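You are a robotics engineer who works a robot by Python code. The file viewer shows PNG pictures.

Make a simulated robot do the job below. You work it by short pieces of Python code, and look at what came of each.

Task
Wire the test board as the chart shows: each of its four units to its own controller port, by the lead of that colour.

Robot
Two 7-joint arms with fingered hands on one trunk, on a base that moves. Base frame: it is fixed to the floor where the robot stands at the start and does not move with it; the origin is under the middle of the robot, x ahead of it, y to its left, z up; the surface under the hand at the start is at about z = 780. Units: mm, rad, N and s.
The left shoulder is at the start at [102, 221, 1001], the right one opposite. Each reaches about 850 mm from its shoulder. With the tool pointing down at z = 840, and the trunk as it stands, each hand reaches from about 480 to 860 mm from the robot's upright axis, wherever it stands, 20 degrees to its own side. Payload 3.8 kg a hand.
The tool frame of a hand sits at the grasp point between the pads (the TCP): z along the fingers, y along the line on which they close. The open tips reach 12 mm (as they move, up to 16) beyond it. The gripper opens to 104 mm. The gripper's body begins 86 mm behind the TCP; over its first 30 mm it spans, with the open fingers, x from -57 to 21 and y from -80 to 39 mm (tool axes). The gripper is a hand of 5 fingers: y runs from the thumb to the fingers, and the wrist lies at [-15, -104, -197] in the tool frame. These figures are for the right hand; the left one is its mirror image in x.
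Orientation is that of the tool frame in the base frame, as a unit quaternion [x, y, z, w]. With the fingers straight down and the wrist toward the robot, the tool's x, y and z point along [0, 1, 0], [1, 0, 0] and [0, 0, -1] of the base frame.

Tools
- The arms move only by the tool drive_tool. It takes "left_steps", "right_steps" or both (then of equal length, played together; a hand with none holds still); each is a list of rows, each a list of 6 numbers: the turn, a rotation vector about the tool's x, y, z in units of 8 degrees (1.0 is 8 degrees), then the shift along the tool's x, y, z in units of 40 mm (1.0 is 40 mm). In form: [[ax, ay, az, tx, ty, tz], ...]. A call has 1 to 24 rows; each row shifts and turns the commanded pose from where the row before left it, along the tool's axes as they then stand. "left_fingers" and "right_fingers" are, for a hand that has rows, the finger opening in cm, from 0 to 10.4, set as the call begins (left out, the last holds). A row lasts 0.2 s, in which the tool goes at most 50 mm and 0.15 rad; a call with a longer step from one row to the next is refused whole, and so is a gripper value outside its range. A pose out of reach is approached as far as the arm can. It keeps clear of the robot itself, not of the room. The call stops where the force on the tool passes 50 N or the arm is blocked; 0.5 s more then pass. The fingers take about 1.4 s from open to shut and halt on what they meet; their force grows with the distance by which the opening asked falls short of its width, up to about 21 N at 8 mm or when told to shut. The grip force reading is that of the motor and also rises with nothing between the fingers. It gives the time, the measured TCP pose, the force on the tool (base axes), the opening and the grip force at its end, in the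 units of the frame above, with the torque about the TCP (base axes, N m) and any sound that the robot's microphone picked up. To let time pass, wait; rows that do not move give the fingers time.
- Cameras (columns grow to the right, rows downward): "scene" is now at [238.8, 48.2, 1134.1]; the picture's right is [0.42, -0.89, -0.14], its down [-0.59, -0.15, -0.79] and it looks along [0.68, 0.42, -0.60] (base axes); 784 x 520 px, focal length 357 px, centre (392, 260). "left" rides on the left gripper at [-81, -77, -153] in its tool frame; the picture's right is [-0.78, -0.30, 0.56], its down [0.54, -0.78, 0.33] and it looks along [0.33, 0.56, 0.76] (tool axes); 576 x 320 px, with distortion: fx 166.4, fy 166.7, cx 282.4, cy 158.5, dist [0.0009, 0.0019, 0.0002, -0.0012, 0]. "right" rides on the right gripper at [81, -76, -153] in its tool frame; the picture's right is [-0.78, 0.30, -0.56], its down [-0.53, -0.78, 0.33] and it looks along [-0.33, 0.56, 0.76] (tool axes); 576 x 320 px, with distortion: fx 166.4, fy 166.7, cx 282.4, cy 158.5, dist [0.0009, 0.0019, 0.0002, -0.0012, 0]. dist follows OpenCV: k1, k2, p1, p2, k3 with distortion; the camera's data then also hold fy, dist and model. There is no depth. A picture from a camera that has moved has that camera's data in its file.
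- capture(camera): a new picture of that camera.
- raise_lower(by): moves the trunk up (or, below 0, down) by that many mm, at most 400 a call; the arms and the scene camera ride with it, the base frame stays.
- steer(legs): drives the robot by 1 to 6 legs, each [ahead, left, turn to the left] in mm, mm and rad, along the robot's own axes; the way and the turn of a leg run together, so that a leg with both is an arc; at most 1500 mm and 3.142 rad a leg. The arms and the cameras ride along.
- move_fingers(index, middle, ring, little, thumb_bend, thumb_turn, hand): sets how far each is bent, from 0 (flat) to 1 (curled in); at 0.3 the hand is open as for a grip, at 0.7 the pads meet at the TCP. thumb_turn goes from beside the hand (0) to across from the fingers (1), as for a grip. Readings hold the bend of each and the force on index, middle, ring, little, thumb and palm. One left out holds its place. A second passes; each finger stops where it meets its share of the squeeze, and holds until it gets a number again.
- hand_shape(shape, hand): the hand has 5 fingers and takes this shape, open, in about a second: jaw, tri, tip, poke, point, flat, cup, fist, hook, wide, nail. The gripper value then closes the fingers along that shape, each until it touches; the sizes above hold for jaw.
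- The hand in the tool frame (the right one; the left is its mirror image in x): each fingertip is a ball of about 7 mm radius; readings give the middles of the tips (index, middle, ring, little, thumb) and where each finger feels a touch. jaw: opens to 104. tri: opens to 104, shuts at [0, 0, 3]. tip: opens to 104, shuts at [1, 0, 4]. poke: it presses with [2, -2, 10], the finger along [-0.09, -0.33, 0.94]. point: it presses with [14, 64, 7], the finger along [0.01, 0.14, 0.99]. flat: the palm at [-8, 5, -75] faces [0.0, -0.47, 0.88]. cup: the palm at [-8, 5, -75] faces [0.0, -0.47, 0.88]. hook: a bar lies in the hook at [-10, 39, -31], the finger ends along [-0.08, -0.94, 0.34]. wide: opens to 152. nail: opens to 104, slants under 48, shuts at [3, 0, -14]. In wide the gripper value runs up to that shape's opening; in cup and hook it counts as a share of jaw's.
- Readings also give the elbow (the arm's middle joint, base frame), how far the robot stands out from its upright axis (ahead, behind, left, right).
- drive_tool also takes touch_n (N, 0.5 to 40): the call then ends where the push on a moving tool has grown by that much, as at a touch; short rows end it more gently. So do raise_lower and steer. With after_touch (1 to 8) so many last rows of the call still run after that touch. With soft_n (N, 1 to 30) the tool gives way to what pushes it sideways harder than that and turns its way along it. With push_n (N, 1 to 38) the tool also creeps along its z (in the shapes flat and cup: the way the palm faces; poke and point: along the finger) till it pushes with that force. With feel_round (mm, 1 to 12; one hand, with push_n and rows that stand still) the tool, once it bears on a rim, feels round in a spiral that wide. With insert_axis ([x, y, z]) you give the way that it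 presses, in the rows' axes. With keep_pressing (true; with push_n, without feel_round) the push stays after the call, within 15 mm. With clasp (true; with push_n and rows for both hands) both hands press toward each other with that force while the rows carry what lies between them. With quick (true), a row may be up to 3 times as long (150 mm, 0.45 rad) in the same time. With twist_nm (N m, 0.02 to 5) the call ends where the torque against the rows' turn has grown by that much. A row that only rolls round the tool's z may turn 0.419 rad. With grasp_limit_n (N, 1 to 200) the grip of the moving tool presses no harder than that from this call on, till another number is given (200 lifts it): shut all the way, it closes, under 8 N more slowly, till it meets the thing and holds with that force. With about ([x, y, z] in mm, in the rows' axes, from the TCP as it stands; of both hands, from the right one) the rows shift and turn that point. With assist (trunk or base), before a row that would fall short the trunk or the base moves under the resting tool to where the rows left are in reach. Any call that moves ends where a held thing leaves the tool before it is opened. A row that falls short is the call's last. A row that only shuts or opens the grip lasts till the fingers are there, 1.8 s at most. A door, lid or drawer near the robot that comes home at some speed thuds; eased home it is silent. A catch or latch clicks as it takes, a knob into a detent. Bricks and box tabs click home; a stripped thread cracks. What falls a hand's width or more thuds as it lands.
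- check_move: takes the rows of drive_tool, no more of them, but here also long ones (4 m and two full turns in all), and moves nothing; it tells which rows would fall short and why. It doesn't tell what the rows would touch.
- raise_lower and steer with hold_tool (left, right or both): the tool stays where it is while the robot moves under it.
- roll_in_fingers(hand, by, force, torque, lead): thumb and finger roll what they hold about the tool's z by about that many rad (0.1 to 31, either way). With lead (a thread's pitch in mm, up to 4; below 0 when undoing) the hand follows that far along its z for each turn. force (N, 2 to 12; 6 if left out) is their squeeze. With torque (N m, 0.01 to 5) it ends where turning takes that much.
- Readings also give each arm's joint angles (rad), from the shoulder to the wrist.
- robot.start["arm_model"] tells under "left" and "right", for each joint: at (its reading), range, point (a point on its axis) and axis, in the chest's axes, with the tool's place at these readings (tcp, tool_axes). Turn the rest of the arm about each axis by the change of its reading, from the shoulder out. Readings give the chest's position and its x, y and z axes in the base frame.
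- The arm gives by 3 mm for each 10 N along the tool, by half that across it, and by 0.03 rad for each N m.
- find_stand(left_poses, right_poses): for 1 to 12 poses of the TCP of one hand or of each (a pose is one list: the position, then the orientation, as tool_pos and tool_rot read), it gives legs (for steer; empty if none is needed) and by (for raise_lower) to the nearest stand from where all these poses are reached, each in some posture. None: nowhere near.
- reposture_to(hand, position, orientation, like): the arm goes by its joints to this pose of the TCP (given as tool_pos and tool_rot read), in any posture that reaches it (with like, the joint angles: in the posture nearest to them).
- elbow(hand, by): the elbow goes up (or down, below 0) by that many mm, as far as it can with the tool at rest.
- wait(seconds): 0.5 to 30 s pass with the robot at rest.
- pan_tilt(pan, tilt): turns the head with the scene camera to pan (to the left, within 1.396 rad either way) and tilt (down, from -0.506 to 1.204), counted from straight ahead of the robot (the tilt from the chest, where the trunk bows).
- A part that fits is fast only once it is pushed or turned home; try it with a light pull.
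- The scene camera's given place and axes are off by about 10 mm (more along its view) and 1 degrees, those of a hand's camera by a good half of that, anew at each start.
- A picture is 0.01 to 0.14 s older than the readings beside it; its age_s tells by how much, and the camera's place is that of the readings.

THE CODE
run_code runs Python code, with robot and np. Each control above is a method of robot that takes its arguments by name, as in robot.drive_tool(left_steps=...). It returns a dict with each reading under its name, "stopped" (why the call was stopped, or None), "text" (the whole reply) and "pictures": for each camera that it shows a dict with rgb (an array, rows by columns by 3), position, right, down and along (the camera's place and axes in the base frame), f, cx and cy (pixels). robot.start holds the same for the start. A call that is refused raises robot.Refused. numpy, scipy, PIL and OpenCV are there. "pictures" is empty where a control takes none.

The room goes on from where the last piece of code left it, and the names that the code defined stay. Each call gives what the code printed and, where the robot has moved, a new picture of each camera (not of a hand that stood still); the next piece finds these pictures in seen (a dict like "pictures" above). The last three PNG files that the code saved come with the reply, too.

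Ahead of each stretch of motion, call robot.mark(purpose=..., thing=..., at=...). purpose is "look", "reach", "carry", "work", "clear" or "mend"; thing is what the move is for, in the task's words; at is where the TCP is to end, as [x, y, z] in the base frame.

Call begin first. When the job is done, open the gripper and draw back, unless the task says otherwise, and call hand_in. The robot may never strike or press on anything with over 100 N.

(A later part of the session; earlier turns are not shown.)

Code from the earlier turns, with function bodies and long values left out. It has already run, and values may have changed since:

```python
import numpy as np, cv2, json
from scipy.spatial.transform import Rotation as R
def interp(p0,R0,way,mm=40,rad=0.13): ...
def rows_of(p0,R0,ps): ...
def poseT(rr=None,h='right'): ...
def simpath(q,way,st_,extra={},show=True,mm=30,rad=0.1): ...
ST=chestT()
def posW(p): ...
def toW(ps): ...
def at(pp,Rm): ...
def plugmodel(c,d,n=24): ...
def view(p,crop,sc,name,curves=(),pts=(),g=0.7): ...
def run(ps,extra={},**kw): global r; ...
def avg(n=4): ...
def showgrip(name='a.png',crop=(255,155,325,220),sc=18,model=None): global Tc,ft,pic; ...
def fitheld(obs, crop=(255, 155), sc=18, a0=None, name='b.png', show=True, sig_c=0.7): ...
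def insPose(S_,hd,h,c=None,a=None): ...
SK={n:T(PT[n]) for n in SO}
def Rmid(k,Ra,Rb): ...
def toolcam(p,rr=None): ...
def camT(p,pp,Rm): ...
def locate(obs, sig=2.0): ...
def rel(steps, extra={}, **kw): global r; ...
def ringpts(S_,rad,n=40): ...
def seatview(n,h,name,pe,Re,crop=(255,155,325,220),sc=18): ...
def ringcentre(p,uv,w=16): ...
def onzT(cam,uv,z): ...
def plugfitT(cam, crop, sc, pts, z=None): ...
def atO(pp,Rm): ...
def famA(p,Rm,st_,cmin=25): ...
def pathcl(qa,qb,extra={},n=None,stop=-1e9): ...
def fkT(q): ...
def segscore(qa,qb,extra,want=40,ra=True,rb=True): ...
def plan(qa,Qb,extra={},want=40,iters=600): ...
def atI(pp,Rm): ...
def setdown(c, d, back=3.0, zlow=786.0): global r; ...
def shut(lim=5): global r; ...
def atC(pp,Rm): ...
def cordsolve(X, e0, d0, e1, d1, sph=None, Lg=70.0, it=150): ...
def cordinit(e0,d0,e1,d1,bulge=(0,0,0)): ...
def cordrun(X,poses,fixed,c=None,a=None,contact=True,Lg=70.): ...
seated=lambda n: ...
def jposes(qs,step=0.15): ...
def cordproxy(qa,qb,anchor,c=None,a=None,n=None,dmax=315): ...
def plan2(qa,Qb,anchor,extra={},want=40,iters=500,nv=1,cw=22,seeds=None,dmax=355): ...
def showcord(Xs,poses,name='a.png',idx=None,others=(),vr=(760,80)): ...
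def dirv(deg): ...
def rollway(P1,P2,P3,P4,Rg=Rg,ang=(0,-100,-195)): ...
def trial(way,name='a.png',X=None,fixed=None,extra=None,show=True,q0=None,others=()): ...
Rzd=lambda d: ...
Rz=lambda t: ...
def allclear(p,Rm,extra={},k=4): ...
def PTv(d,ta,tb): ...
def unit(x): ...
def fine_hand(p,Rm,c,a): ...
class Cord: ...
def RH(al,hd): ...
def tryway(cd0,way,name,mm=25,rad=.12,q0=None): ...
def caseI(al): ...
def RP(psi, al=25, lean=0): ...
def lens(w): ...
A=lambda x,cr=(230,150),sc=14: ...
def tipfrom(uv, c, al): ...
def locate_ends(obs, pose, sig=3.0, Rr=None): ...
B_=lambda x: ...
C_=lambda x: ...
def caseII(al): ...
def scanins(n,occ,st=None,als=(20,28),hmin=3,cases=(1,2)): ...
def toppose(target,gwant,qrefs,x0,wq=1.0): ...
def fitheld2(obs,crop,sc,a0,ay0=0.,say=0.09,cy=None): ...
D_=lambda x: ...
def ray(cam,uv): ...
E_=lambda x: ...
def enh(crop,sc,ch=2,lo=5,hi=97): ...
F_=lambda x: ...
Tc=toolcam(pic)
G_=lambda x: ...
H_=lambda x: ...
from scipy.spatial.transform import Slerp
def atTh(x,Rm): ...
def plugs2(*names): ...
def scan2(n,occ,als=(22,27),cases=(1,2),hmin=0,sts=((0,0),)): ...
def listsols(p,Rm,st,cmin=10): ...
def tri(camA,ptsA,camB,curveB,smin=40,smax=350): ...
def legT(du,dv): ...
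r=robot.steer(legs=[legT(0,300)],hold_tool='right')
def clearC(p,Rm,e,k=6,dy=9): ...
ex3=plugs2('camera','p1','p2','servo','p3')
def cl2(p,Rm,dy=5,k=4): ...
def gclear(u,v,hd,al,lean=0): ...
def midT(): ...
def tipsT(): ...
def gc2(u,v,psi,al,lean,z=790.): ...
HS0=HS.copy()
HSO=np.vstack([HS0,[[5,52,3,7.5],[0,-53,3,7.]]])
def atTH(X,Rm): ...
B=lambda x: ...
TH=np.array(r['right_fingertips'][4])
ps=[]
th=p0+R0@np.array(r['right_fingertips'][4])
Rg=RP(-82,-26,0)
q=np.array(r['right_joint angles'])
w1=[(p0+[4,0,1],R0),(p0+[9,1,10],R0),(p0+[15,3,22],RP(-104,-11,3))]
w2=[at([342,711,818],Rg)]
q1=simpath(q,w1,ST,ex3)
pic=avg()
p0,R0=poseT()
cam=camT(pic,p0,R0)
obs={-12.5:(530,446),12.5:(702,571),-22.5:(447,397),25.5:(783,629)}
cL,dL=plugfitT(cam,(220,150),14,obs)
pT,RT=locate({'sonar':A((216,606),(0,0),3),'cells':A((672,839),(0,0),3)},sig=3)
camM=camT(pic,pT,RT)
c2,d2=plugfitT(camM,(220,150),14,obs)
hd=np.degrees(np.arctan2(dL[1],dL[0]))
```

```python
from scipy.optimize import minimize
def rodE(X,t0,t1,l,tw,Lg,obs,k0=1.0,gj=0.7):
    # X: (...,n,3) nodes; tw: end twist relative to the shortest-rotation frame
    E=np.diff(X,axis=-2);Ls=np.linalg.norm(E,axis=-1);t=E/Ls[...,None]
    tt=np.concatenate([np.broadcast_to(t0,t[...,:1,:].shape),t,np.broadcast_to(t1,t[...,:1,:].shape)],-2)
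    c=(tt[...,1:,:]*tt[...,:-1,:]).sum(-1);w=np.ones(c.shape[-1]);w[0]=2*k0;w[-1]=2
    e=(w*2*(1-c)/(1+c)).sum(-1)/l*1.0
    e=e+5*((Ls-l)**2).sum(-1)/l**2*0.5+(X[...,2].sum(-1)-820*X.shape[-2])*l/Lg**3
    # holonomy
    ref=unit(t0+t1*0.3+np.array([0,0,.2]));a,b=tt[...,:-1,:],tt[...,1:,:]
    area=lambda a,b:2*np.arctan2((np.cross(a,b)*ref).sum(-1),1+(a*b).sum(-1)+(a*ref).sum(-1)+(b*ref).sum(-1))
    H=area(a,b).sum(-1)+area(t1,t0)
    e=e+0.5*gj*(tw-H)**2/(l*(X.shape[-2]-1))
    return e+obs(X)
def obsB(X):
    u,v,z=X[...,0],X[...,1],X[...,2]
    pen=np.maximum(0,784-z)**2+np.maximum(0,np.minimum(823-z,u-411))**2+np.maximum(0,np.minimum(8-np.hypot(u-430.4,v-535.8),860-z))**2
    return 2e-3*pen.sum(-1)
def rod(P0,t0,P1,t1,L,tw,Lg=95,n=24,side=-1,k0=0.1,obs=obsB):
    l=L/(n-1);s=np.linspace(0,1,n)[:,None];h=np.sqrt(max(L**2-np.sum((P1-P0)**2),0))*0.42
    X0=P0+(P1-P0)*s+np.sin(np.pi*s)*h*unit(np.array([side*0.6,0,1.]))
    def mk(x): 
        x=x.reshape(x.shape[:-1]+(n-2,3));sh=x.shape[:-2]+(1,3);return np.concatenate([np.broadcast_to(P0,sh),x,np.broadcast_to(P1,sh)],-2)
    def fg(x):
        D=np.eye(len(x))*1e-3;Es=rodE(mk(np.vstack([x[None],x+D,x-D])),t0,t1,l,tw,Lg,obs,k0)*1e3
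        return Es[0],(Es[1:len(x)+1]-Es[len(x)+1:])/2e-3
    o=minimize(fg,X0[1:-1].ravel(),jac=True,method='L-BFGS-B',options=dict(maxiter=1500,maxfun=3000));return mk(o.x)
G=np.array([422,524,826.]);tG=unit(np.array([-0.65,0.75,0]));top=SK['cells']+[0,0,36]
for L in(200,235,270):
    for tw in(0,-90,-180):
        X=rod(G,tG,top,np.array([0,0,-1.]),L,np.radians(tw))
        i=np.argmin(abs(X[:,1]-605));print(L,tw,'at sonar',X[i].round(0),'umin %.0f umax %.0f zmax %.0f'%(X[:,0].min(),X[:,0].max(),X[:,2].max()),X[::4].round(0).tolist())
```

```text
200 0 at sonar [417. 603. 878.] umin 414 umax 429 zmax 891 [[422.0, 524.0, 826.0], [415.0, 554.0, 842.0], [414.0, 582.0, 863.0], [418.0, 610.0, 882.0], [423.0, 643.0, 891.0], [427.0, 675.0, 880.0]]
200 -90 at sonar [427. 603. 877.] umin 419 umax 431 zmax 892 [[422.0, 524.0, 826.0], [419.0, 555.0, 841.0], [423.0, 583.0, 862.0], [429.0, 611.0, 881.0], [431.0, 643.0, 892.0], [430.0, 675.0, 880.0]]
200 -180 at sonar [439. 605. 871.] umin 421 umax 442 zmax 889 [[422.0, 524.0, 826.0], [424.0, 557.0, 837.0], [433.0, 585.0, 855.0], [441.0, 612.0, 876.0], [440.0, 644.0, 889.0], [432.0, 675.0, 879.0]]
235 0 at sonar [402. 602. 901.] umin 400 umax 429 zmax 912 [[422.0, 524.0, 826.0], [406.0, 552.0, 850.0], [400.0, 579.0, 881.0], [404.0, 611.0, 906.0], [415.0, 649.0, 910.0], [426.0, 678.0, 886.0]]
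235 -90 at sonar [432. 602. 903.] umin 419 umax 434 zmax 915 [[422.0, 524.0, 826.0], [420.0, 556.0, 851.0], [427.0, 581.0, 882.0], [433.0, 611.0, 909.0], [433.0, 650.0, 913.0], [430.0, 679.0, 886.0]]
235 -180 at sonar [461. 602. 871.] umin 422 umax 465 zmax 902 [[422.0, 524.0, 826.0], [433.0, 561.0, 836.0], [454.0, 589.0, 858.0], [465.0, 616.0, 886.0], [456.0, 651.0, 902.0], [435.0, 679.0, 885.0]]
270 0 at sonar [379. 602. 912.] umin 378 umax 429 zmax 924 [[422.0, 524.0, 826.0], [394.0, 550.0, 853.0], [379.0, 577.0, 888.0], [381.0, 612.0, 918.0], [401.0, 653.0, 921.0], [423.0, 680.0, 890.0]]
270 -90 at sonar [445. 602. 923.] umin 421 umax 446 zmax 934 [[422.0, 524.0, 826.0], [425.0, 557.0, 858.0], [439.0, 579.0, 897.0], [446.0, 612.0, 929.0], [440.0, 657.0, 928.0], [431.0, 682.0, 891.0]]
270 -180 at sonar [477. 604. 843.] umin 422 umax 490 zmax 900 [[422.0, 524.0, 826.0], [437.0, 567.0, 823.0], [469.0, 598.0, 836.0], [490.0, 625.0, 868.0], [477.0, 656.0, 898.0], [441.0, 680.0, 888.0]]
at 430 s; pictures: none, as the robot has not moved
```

```python
cg=(cL+c2-(pT-p0))/2;p0,R0=poseT();ftt=np.array(r['right_fingertips']);pmT=(ftt[0]+ftt[4])/2;pp=p0+R0@pmT
Rg=RP(-78,-26,0);g=cg-3.0*dL
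ps=[]
for k,(f,z) in enumerate(((.35,813),(.7,808),(1,803),(1,799),(1,796.5))):
    Rm=Slerp([0,1],R.from_matrix([R0,Rg]))(f).as_matrix();P=pp+(g-pp)*f;P[2]=z;ps.append((P-Rm@pmT,Rm))
ps+=[(ps[-1][0]-[0,0,k],Rg) for k in range(1,11)]
run(ps,ex3,touch_n=2.5);tipsT()
showgrip('b.png',(245,150,325,230),14)
```

```text
stop: stopped in row 15 (right hand): the force on the tool changed by as much as was asked; the commanded pose now lies on the row's line, as far along as the tool got t 433.3 tcpT [337.63 718.25 776.9 ] z-axis [-0.09, 0.43, -0.9] F [-1.15 -0.69  2.3 ] w 21.8 grip 0.1 [2.4, 0.0, 0.1, 0.0, 0.1, 0.0]
   q [0.014, 1.766, -1.435, 1.361, 0.024, 1.173, -0.559] elbow [ 297.93  676.96 1251.6 ] armcl 55 hand -0 ('table', 3) chest [-211.08  754.2  1225.4 ]
   ['stops so far: 1', "stopped in row 15 (right hand): the force on the tool changed by as much as was asked; the commanded pose now lies on the row's line, as far along as the tool got"]
   pinch [340.2  709.93 789.35] err [0.   0.42 2.23] rot 0.008
   index [321.8  706.06 788.7 ] thumb [358.   712.71 789.2 ] touch [[325.8, 707.1, 780.2], None, None, None, None]
tips [  2.7  18.  -14.4] [  3.1 -18.8 -15.3] dist 36.8 {'right_touch': [[6.2, 13.8, -6.7], None, None, None, None]}
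at 433 s; pictures: scene, right, b.png
```

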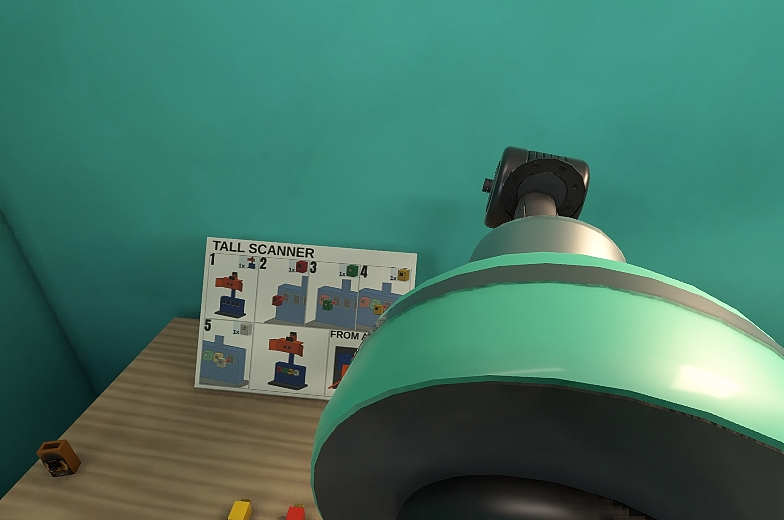

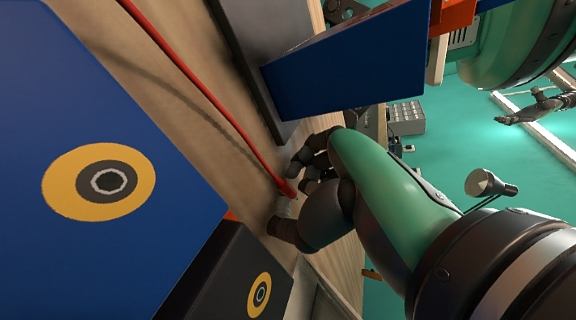

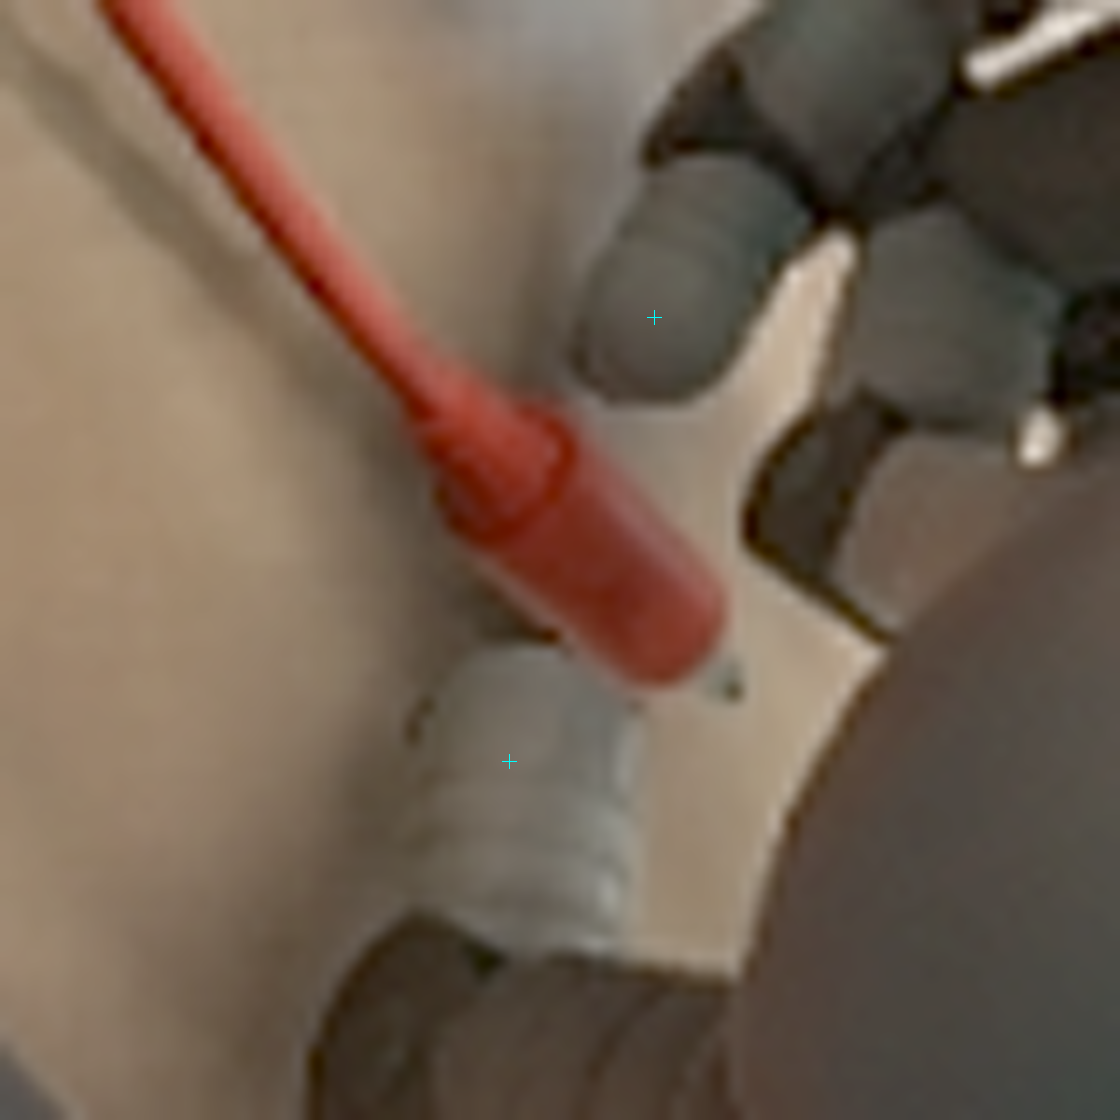

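```python
shut()
robot.mark(purpose='carry',thing='red lead plug to the CELLS socket',at=posW(insPose(SK['cells'],172,25,*caseI(26))[0]))
rel([(0,0,6)]*3,ex3);tipsT()
showgrip('b.png',(245,150,325,230),14)
```

```text
stop: None t 435.7 tcpT [337.57 718.47 777.1 ] z-axis [-0.09, 0.43, -0.9] F [-0.36  0.78  4.6 ] w 7.1 grip 4.7 [8.4, 0.0, 0.0, 0.0, 4.2, 0.0]
   q [0.014, 1.766, -1.435, 1.361, 0.024, 1.171, -0.559] elbow [ 297.93  676.96 1251.6 ] armcl 55 hand -0 ('table', 3) chest [-211.45  754.37 1225.5 ]
   ['stops so far: 1']
stop: None t 436.7 tcpT [338.22 717.12 795.3 ] z-axis [-0.09, 0.43, -0.9] F [-0.88 -0.85 -0.8 ] w 7.8 grip 2.9 [2.4, 0.1, 0.0, 0.0, 2.6, 0.0]
   q [0.014, 1.826, -1.44, 1.414, 0.035, 1.176, -0.562] elbow [ 292.49  678.32 1265.1 ] armcl 72 hand 11 ('scanbody', 2) chest [-210.86  754.26 1225.4 ]
   ['stops so far: 1']
   moved [ 0.65 -1.35 18.2 ] tip z 783.1 touch [[1.7, 3.7, -11.6], None, None, None, [3.5, -6.9, -13.2]]
   index [330.26 706.17 805.54] thumb [353.47 710.97 807.44] touch [[335.9, 709.9, 805.0], None, None, None, [346.8, 709.7, 805.6]]
tips [  3.7  10.  -13.2] [  2.8 -13.7 -14.9] dist 23.8 {'right_touch': [[1.7, 3.7, -11.6], None, None, None, [3.5, -6.9, -13.2]]}
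at 437 s; pictures: scene, right, b.png
```

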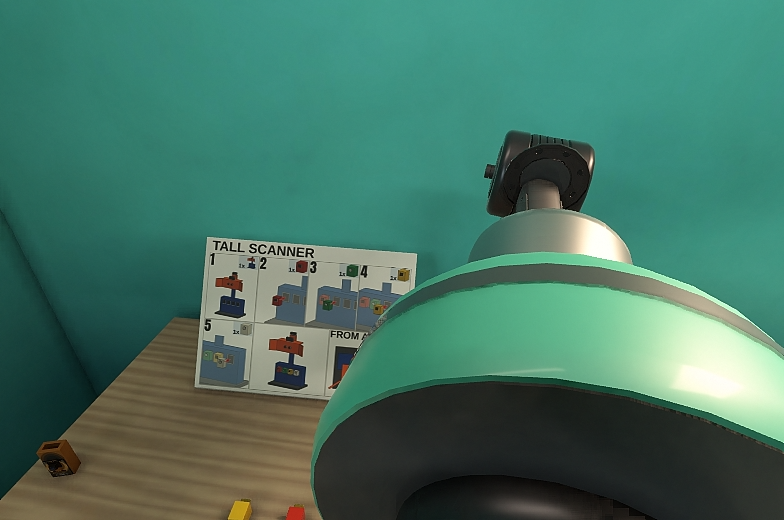

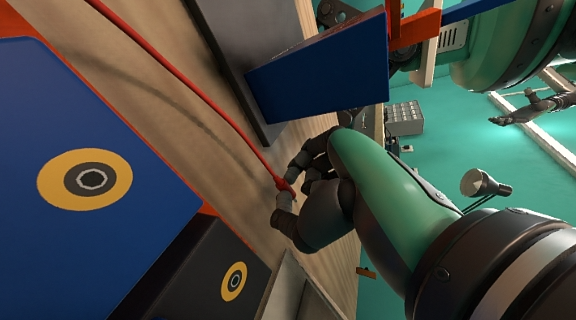

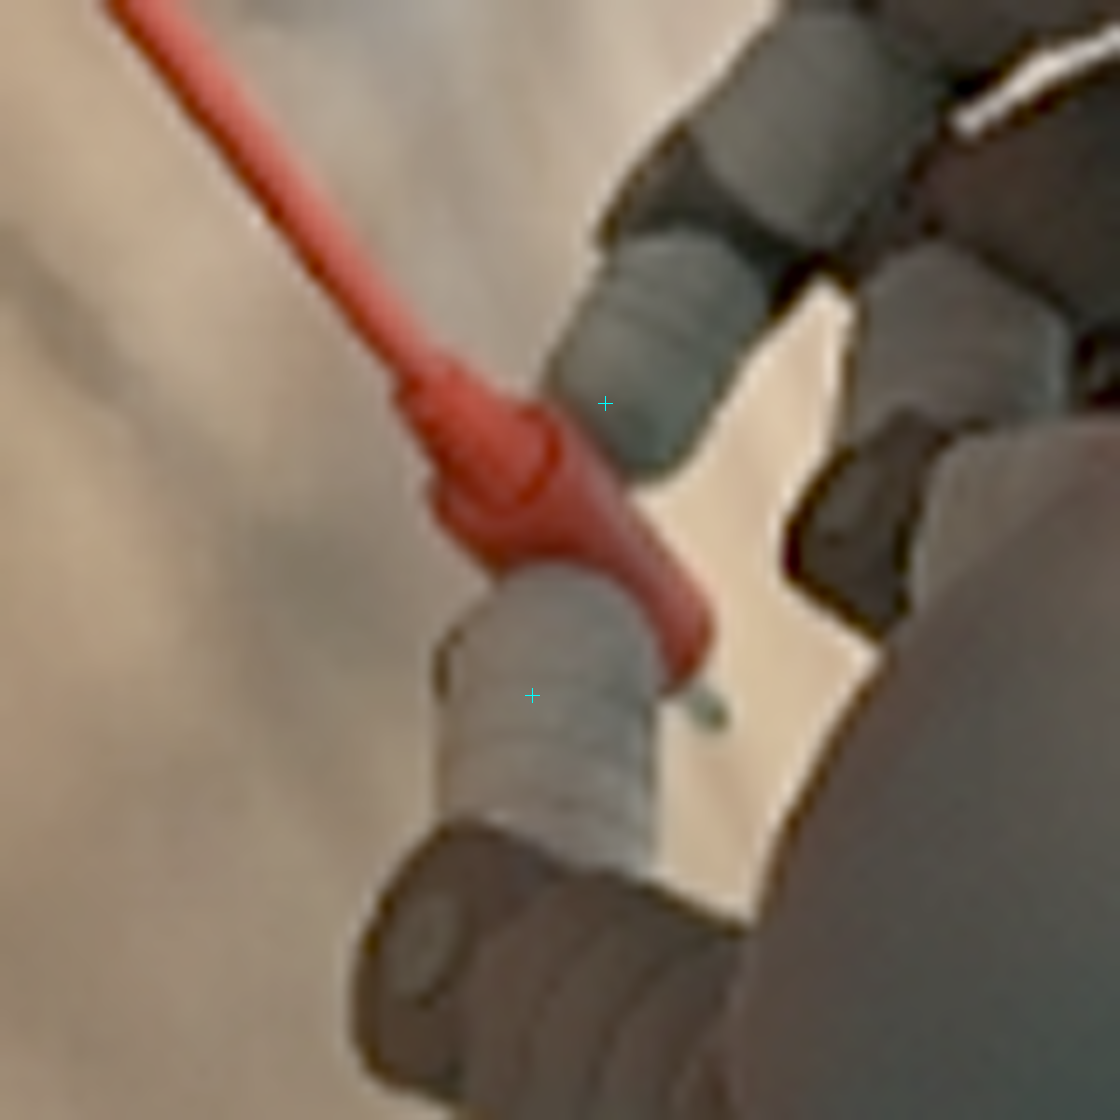

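```python
hc,ha=fitheld2({-22.5:(432,386),-12.5:(494,470),25.5:(711,716)},(245,150),14,caseI(26)[1])
view(Tc,(245,150,325,230),14,'b.png',plugmodel(hc,ha),[],g=0.55)
p0,R0=poseT();q=np.array(r['right_joint angles'])
for hd in(160,166,172,178,184,190):
    pI,RI=insPose(SK['cells'],hd,-9);print(hd,allclear(pI,RI,ex3,4))
pI,RI=insPose(SK['cells'],172,25)
print(np.degrees(R.from_matrix(RI@R0.T).as_rotvec()),np.degrees(R.from_matrix(RI@R0.T).magnitude()))
sl=Slerp([0,1],R.from_matrix([R0,RI]))
pc=p0+R0@hc;print(pc)
way=[atC([332,738,815],R0),atC([320,764,828],R0),atC([335,755,870],sl(.2).as_matrix()),atC([365,725,900],sl(.5).as_matrix()),atC([405,697,895],sl(.85).as_matrix()),(pI,RI)]
simpath(q,way,ST,ex3)
for w in way: print((w[1]@ha).round(2),np.linalg.norm(w[0]+w[1]@(hc-22.5*ha)-G).round(0),w[0]+w[1]@np.array([86,-83,-163.]))
```

```text
centre [  1.24  -1.5  -11.71] axis [-0.899, 0.001, 0.438] alpha 26.0 tip [-21.69  -1.46  -0.54] cost 0.9
160 [(6.8, 'board', 9), (11.3, 'fcells', 3), (18.1, 'table', 8), (22.8, 'plate', 11)]
166 [(6.9, 'board', 9), (15.1, 'fcells', 3), (18.1, 'table', 8), (23.6, 'plate', 7)]
172 [(6.9, 'board', 9), (18.1, 'table', 8), (18.9, 'fcells', 3), (22.9, 'plate', 7)]
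178 [(6.8, 'board', 9), (18.1, 'table', 8), (22.0, 'plate', 7), (22.7, 'fcells', 3)]
184 [(5.9, 'board', 6), (18.1, 'table', 8), (21.2, 'plate', 7), (21.8, 'scanbody', 13)]
190 [(5.1, 'board', 6), (18.1, 'table', 8), (20.2, 'fcells', 0), (20.4, 'scanbody', 13)]
[-64.96 -69.22  54.58] 109.49743925238872
[340.95 711.28 805.27]
   -> [329.27 743.83 805.03] q [0.02, 1.87, -1.38, 1.5, 0.0, 1.13, -0.49] elbow [ 294.79  680.3  1280.76] arm 55 (end 55) hand 21 ('scanbody', 2) err 0.0
   -> [317.27 769.83 818.03] q [0.03, 1.92, -1.32, 1.6, -0.02, 1.09, -0.42] elbow [ 291.69  682.93 1296.29] arm 41 (end 41) hand 33 ('table', 3) err 0.0
   -> [334.03 758.02 858.57] q [-0.11, 2.18, -1.14, 1.84, -0.29, 0.88, -0.19] elbow [ 269.41  717.2  1364.41] arm 42 (end 68) hand 38 ('chart2', 3) err 0.0
   -> [367.96 724.31 888.53] q [-0.52, 2.52, -0.92, 2.07, -0.59, 0.54, 0.15] elbow [ 230.29  830.97 1398.48] arm 78 (end 128) hand 43 ('scanbody', 1) err 0.0
   -> [412.93 694.11 886.66] q [-0.92, 2.53, -0.64, 2.13, -1.73, 0.73, 1.38] elbow [ 237.96  896.98 1328.42] arm 133 (end 138) hand 42 ('scanbody', 1) err 0.0
   -> [438.24 681.71 864.85] q [-1.12, 2.27, -0.42, 1.98, -2.0, 1.16, 1.5] elbow [ 279.53  857.05 1263.89] arm 107 (end 107) hand 30 ('scanbody', 12) err 0.0
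[-0.2   0.98  0.  ] 210.0 [440.5  614.54 913.5 ]
[-0.2   0.98  0.  ] 239.0 [428.5  640.54 926.5 ]
[-0.35  0.89 -0.28] 231.0 [ 432.71  679.55 1016.55]
[-0.39  0.62 -0.68] 213.0 [ 411.28  728.85 1085.9 ]
[-0.17  0.18 -0.97] 192.0 [ 359.22  774.16 1064.31]
[-0.  0. -1.] 174.0 [ 341.99  778.92 1013.65]
at 437 s; pictures: b.png
```

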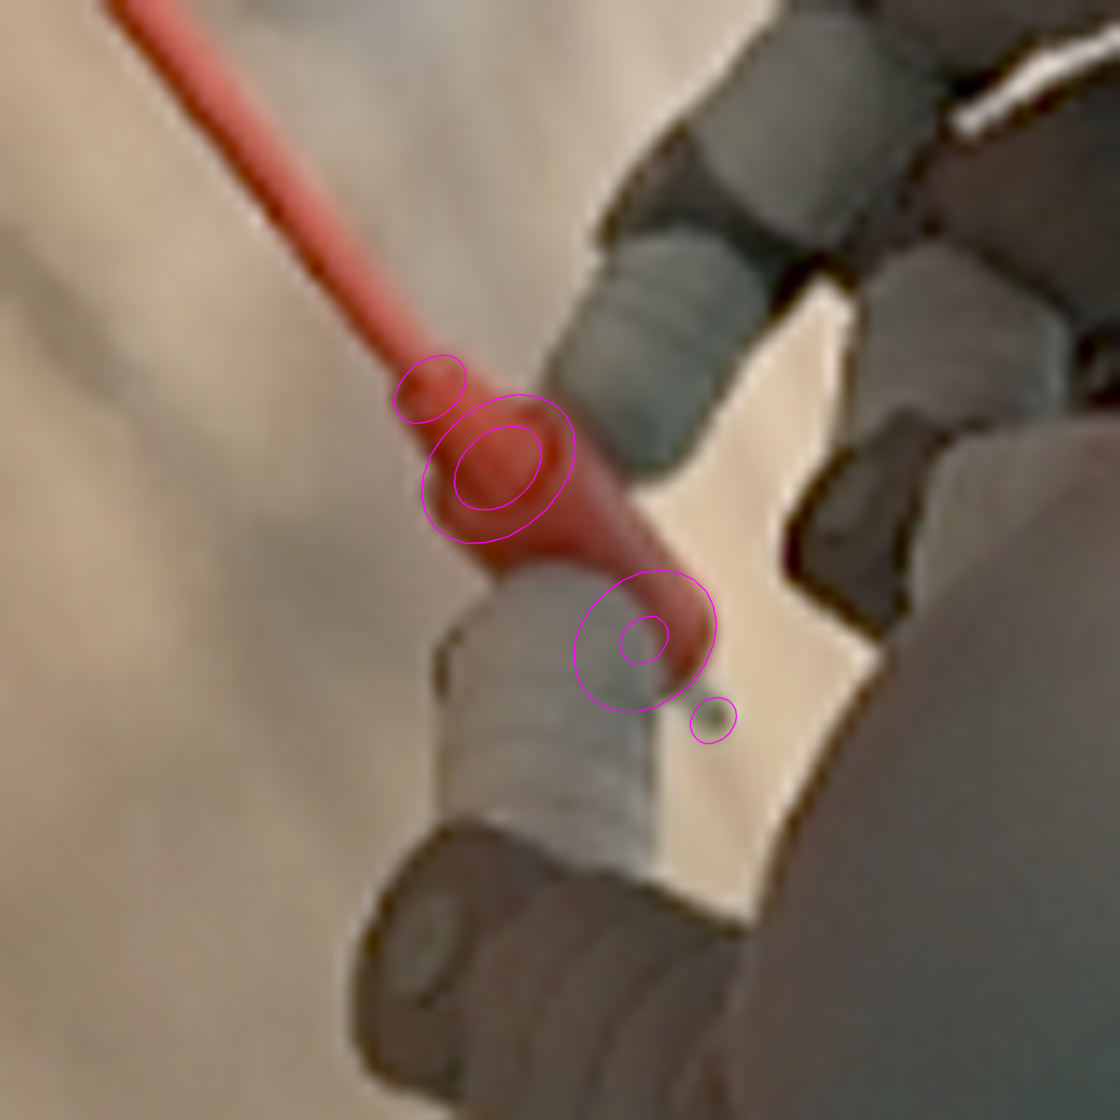

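```python
ps=interp(p0,R0,way[:3],12,0.08);print(len(ps))
run(ps,ex3,right_fingers=0,grasp_limit_n=9);tipsT()
showgrip('b.png',(245,150,325,230),14,model=(hc,ha))
cam=camT(pic,*poseT());view(cam,(0,0,576,320),3,'a.png',[],list(SK.values()))
```

```text
11
stop: None t 439.4 tcpT [334.58 758.67 857.7 ] z-axis [0.08, 0.21, -0.97] F [-0.19 -0.47  0.1 ] w 6.3 grip 3.7 [3.6, 0.0, 0.0, 0.0, 3.6, 0.1]
   q [-0.117, 2.183, -1.133, 1.841, -0.288, 0.88, -0.182] elbow [ 268.17  719.92 1360.6 ] armcl 67 hand 48 ('chart2', 3) chest [-211.    754.59 1225.4 ]
   ['stops so far: 1']
   pinch [335.13 753.79 872.08] err [ 0.54  0.65 -0.87] rot 0.005
   index [327.12 748.85 868.33] thumb [346.98 758.55 873.94] touch [[330.7, 753.1, 866.4], None, None, None, [340.5, 757.3, 870.6]]
tips [  3.9   9.  -13. ] [  2.8 -13.7 -14.9] dist 22.8 {'right_touch': [[1.9, 4.4, -9.9], None, None, None, [1.7, -6.8, -12.4]]}
at 439 s; pictures: scene, right, b.png, a.png
```

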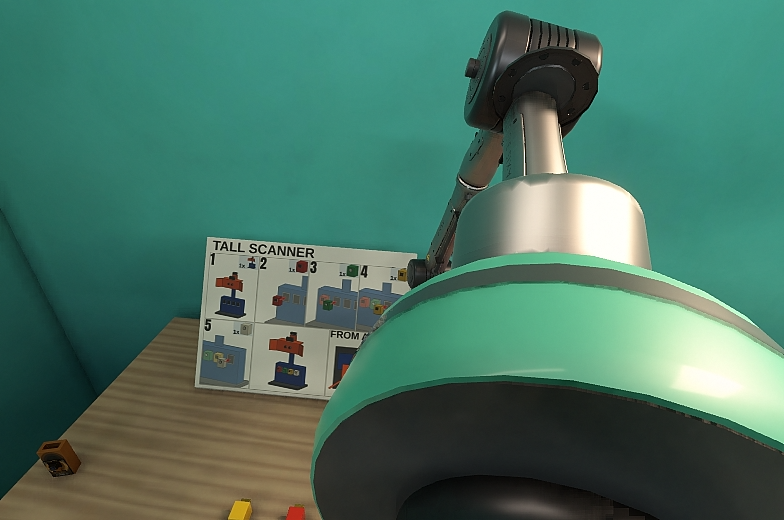

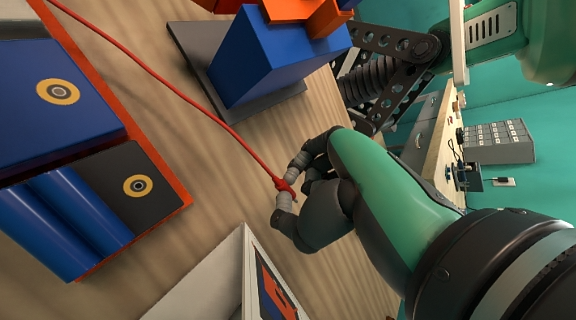

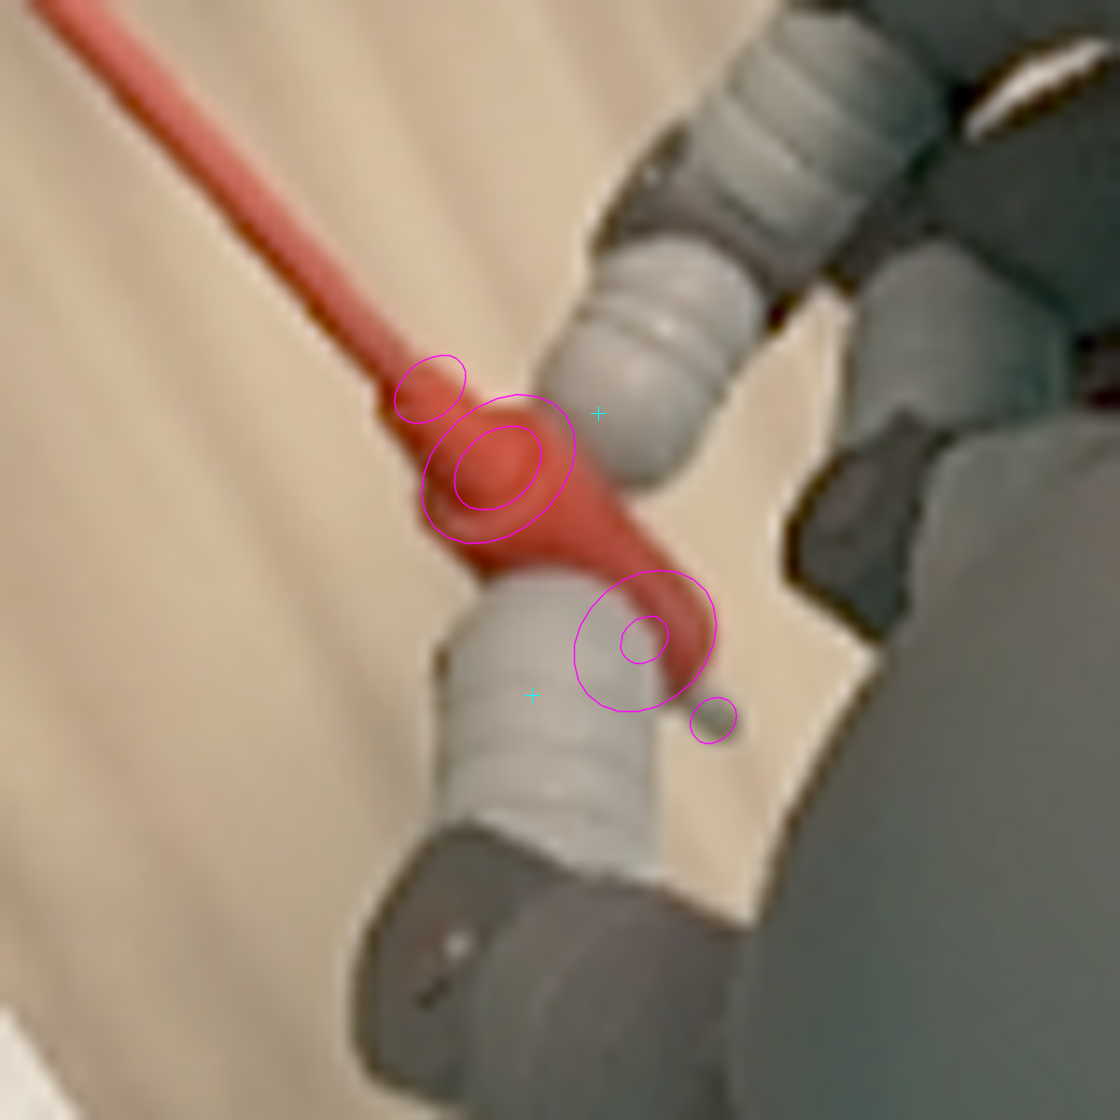

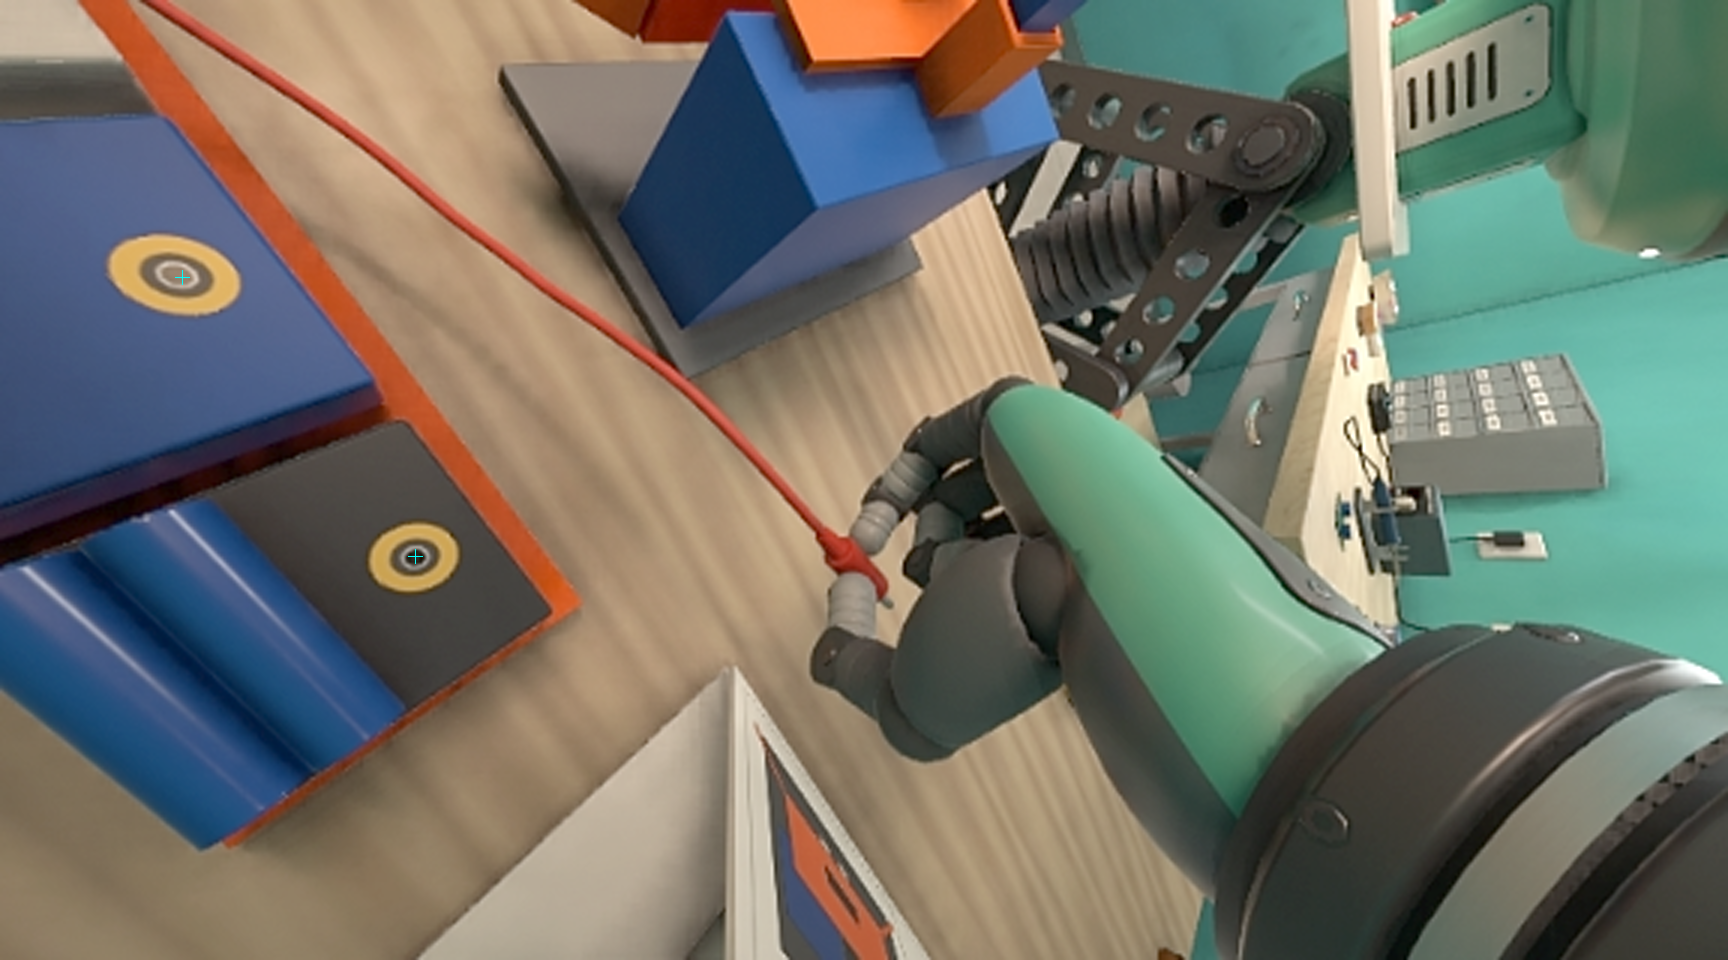

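```python
hc,ha=fitheld2({-22.5:(412,391),-12.5:(483,478),25.5:(716,722)},(245,150),14,caseI(26)[1])
Rb=RP(-78,-26,0);ab=dirv(102);nb=np.cross([0,0,1.],ab)
def RR(th,ph): return R.from_rotvec(nb*np.radians(th)).as_matrix()@R.from_rotvec(ab*np.radians(ph)).as_matrix()@Rb
p0,R0=poseT();q=np.array(r['right_joint angles'])
pI,RI=insPose(SK['cells'],172,24)
print(np.degrees(R.from_matrix(RI@RR(90,-70).T).as_rotvec()),np.degrees(R.from_matrix(R0@RR(16,-12).T).as_rotvec()))
way=[atC([358,738,893],RR(35,-38)),atC([388,715,900],RR(60,-58)),atC([414,694,892],RR(82,-68)),(pI,RI)]
simpath(q,way,ST,ex3)
for w in way: print((w[1]@ha).round(2),np.linalg.norm(w[0]+w[1]@(hc-22.5*ha)-G).round(0),w[0]+w[1]@np.array([86,-83,-163.]))
ps=interp(p0,R0,way,16,0.1);print(len(ps))
print(robot.check_move(right_steps=rows_of(p0,R0,ps))['text'][:600])
```

```text
centre [  0.86  -1.5  -10.4 ] axis [-0.918, -0.001, 0.396] alpha 23.3 tip [-22.55  -1.53  -0.3 ] cost 1.5
[-0.45 -2.64  0.04] [-1.2   2.19  8.58]
   -> [362.29 738.7  883.4 ] q [-0.45, 2.54, -1.0, 2.2, -0.44, 0.23, 0.18] elbow [ 224.58  818.88 1410.84] arm 83 (end 115) hand 47 ('scanbody', 1) err 0.0
   -> [395.19 713.92 892.37] q [-0.67, 2.51, -0.77, 2.26, -1.97, 0.58, 1.68] elbow [ 235.9   858.76 1373.2 ] arm 118 (end 123) hand 38 ('scanbody', 1) err 0.0
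   -> [422.41 691.74 886.06] q [-1.04, 2.48, -0.56, 2.13, -1.95, 0.91, 1.65] elbow [ 248.11  899.03 1299.63] arm 123 (end 123) hand 31 ('scanbody', 12) err 0.0
   -> [437.48 681.82 865.19] q [-1.12, 2.19, -0.37, 1.97, -2.04, 1.27, 1.51] elbow [ 287.77  838.74 1256.95] arm 98 (end 98) hand 29 ('scanbody', 12) err 0.0
[-0.2   0.82 -0.54] 219.0 [ 369.76  695.95 1080.81]
[-0.15  0.5  -0.85] 205.0 [ 340.37  739.6  1085.21]
[-0.07  0.15 -0.99] 189.0 [ 334.21  771.   1049.74]
[-0.  0. -1.] 174.0 [ 334.49  780.24 1008.58]
19
every row is in reach
right fingertips at the last pose, as now bent (base frame): [[712.0, 730.0, 872.0], [668.0, 740.0, 878.0], [655.0, 741.0, 866.0], [645.0, 742.0, 858.0], [709.0, 752.0, 873.0]]
at 439 s; pictures: scene
```

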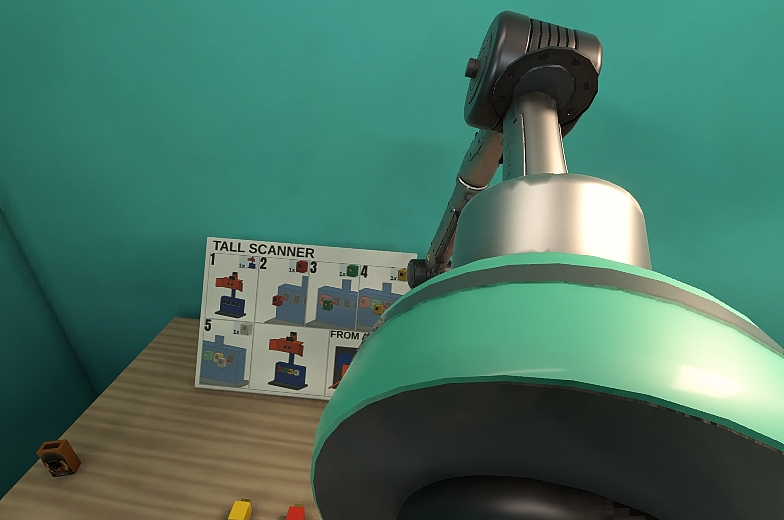

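```python
way=[atC([358,738,890],RR(38,-27)),atC([388,715,898],RR(60,-47)),atC([414,694,892],RR(81,-64)),(pI,RI)]
simpath(q,way,ST,ex3)
ps=interp(p0,R0,way,16,0.09);print(len(ps))
run(ps,ex3);tipsT()
showgrip('b.png',(255,150,335,230),14,model=(hc,ha))
cam=camT(pic,*poseT());view(cam,(0,0,576,320),3,'a.png',[],list(SK.values()))
```

```text
-> [360.91 737.46 879.88] q [-0.44, 2.46, -0.95, 2.05, -0.42, 0.53, 0.23] elbow [ 237.86  808.6  1399.09] arm 79 (end 122) hand 49 ('chart2', 3) err 0.0
   -> [394.16 712.65 889.78] q [-0.68, 2.53, -0.76, 2.15, -1.42, 0.53, 1.23] elbow [ 232.43  863.83 1374.22] arm 127 (end 148) hand 41 ('scanbody', 1) err 0.0
   -> [422.15 691.26 885.91] q [-1.05, 2.53, -0.57, 2.1, -1.83, 0.82, 1.6] elbow [ 239.47  910.28 1301.51] arm 132 (end 132) hand 37 ('scanbody', 12) err 0.0
   -> [437.48 681.82 865.19] q [-1.12, 2.19, -0.37, 1.97, -2.04, 1.27, 1.51] elbow [ 287.78  838.72 1256.94] arm 98 (end 98) hand 30 ('scanbody', 12) err 0.0
21
stop: None t 444.2 tcpT [438.13 681.83 864.2 ] z-axis [0.91, -0.12, -0.4] F [-0.77  0.76  0.8 ] w 7.0 grip 4.0 [3.6, 0.0, 0.0, 0.1, 3.7, 0.0]
   q [-1.025, 2.089, -0.391, 1.977, -2.115, 1.361, 1.464] elbow [ 298.17  808.32 1258.7 ] armcl 98 hand 27 ('scanbody', 12) chest [-212.65  753.99 1222.2 ]
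   ['stops so far: 1']
   pinch [425.51 684.36 872.27] err [ 0.65  0.01 -0.99] rot 0.005
   index [425.47 674.97 873.88] thumb [426.89 696.18 872.74] touch [[428.4, 679.1, 868.3], None, None, None, [429.5, 691.1, 871.0]]
tips [  4.3   8.5 -14.5] [  2.6 -12.7 -15.4] dist 21.3 {'right_touch': [[0.1, 4.0, -10.1], None, None, None, [2.3, -8.0, -11.7]]}
at 444 s; pictures: scene, right, b.png, a.png
```

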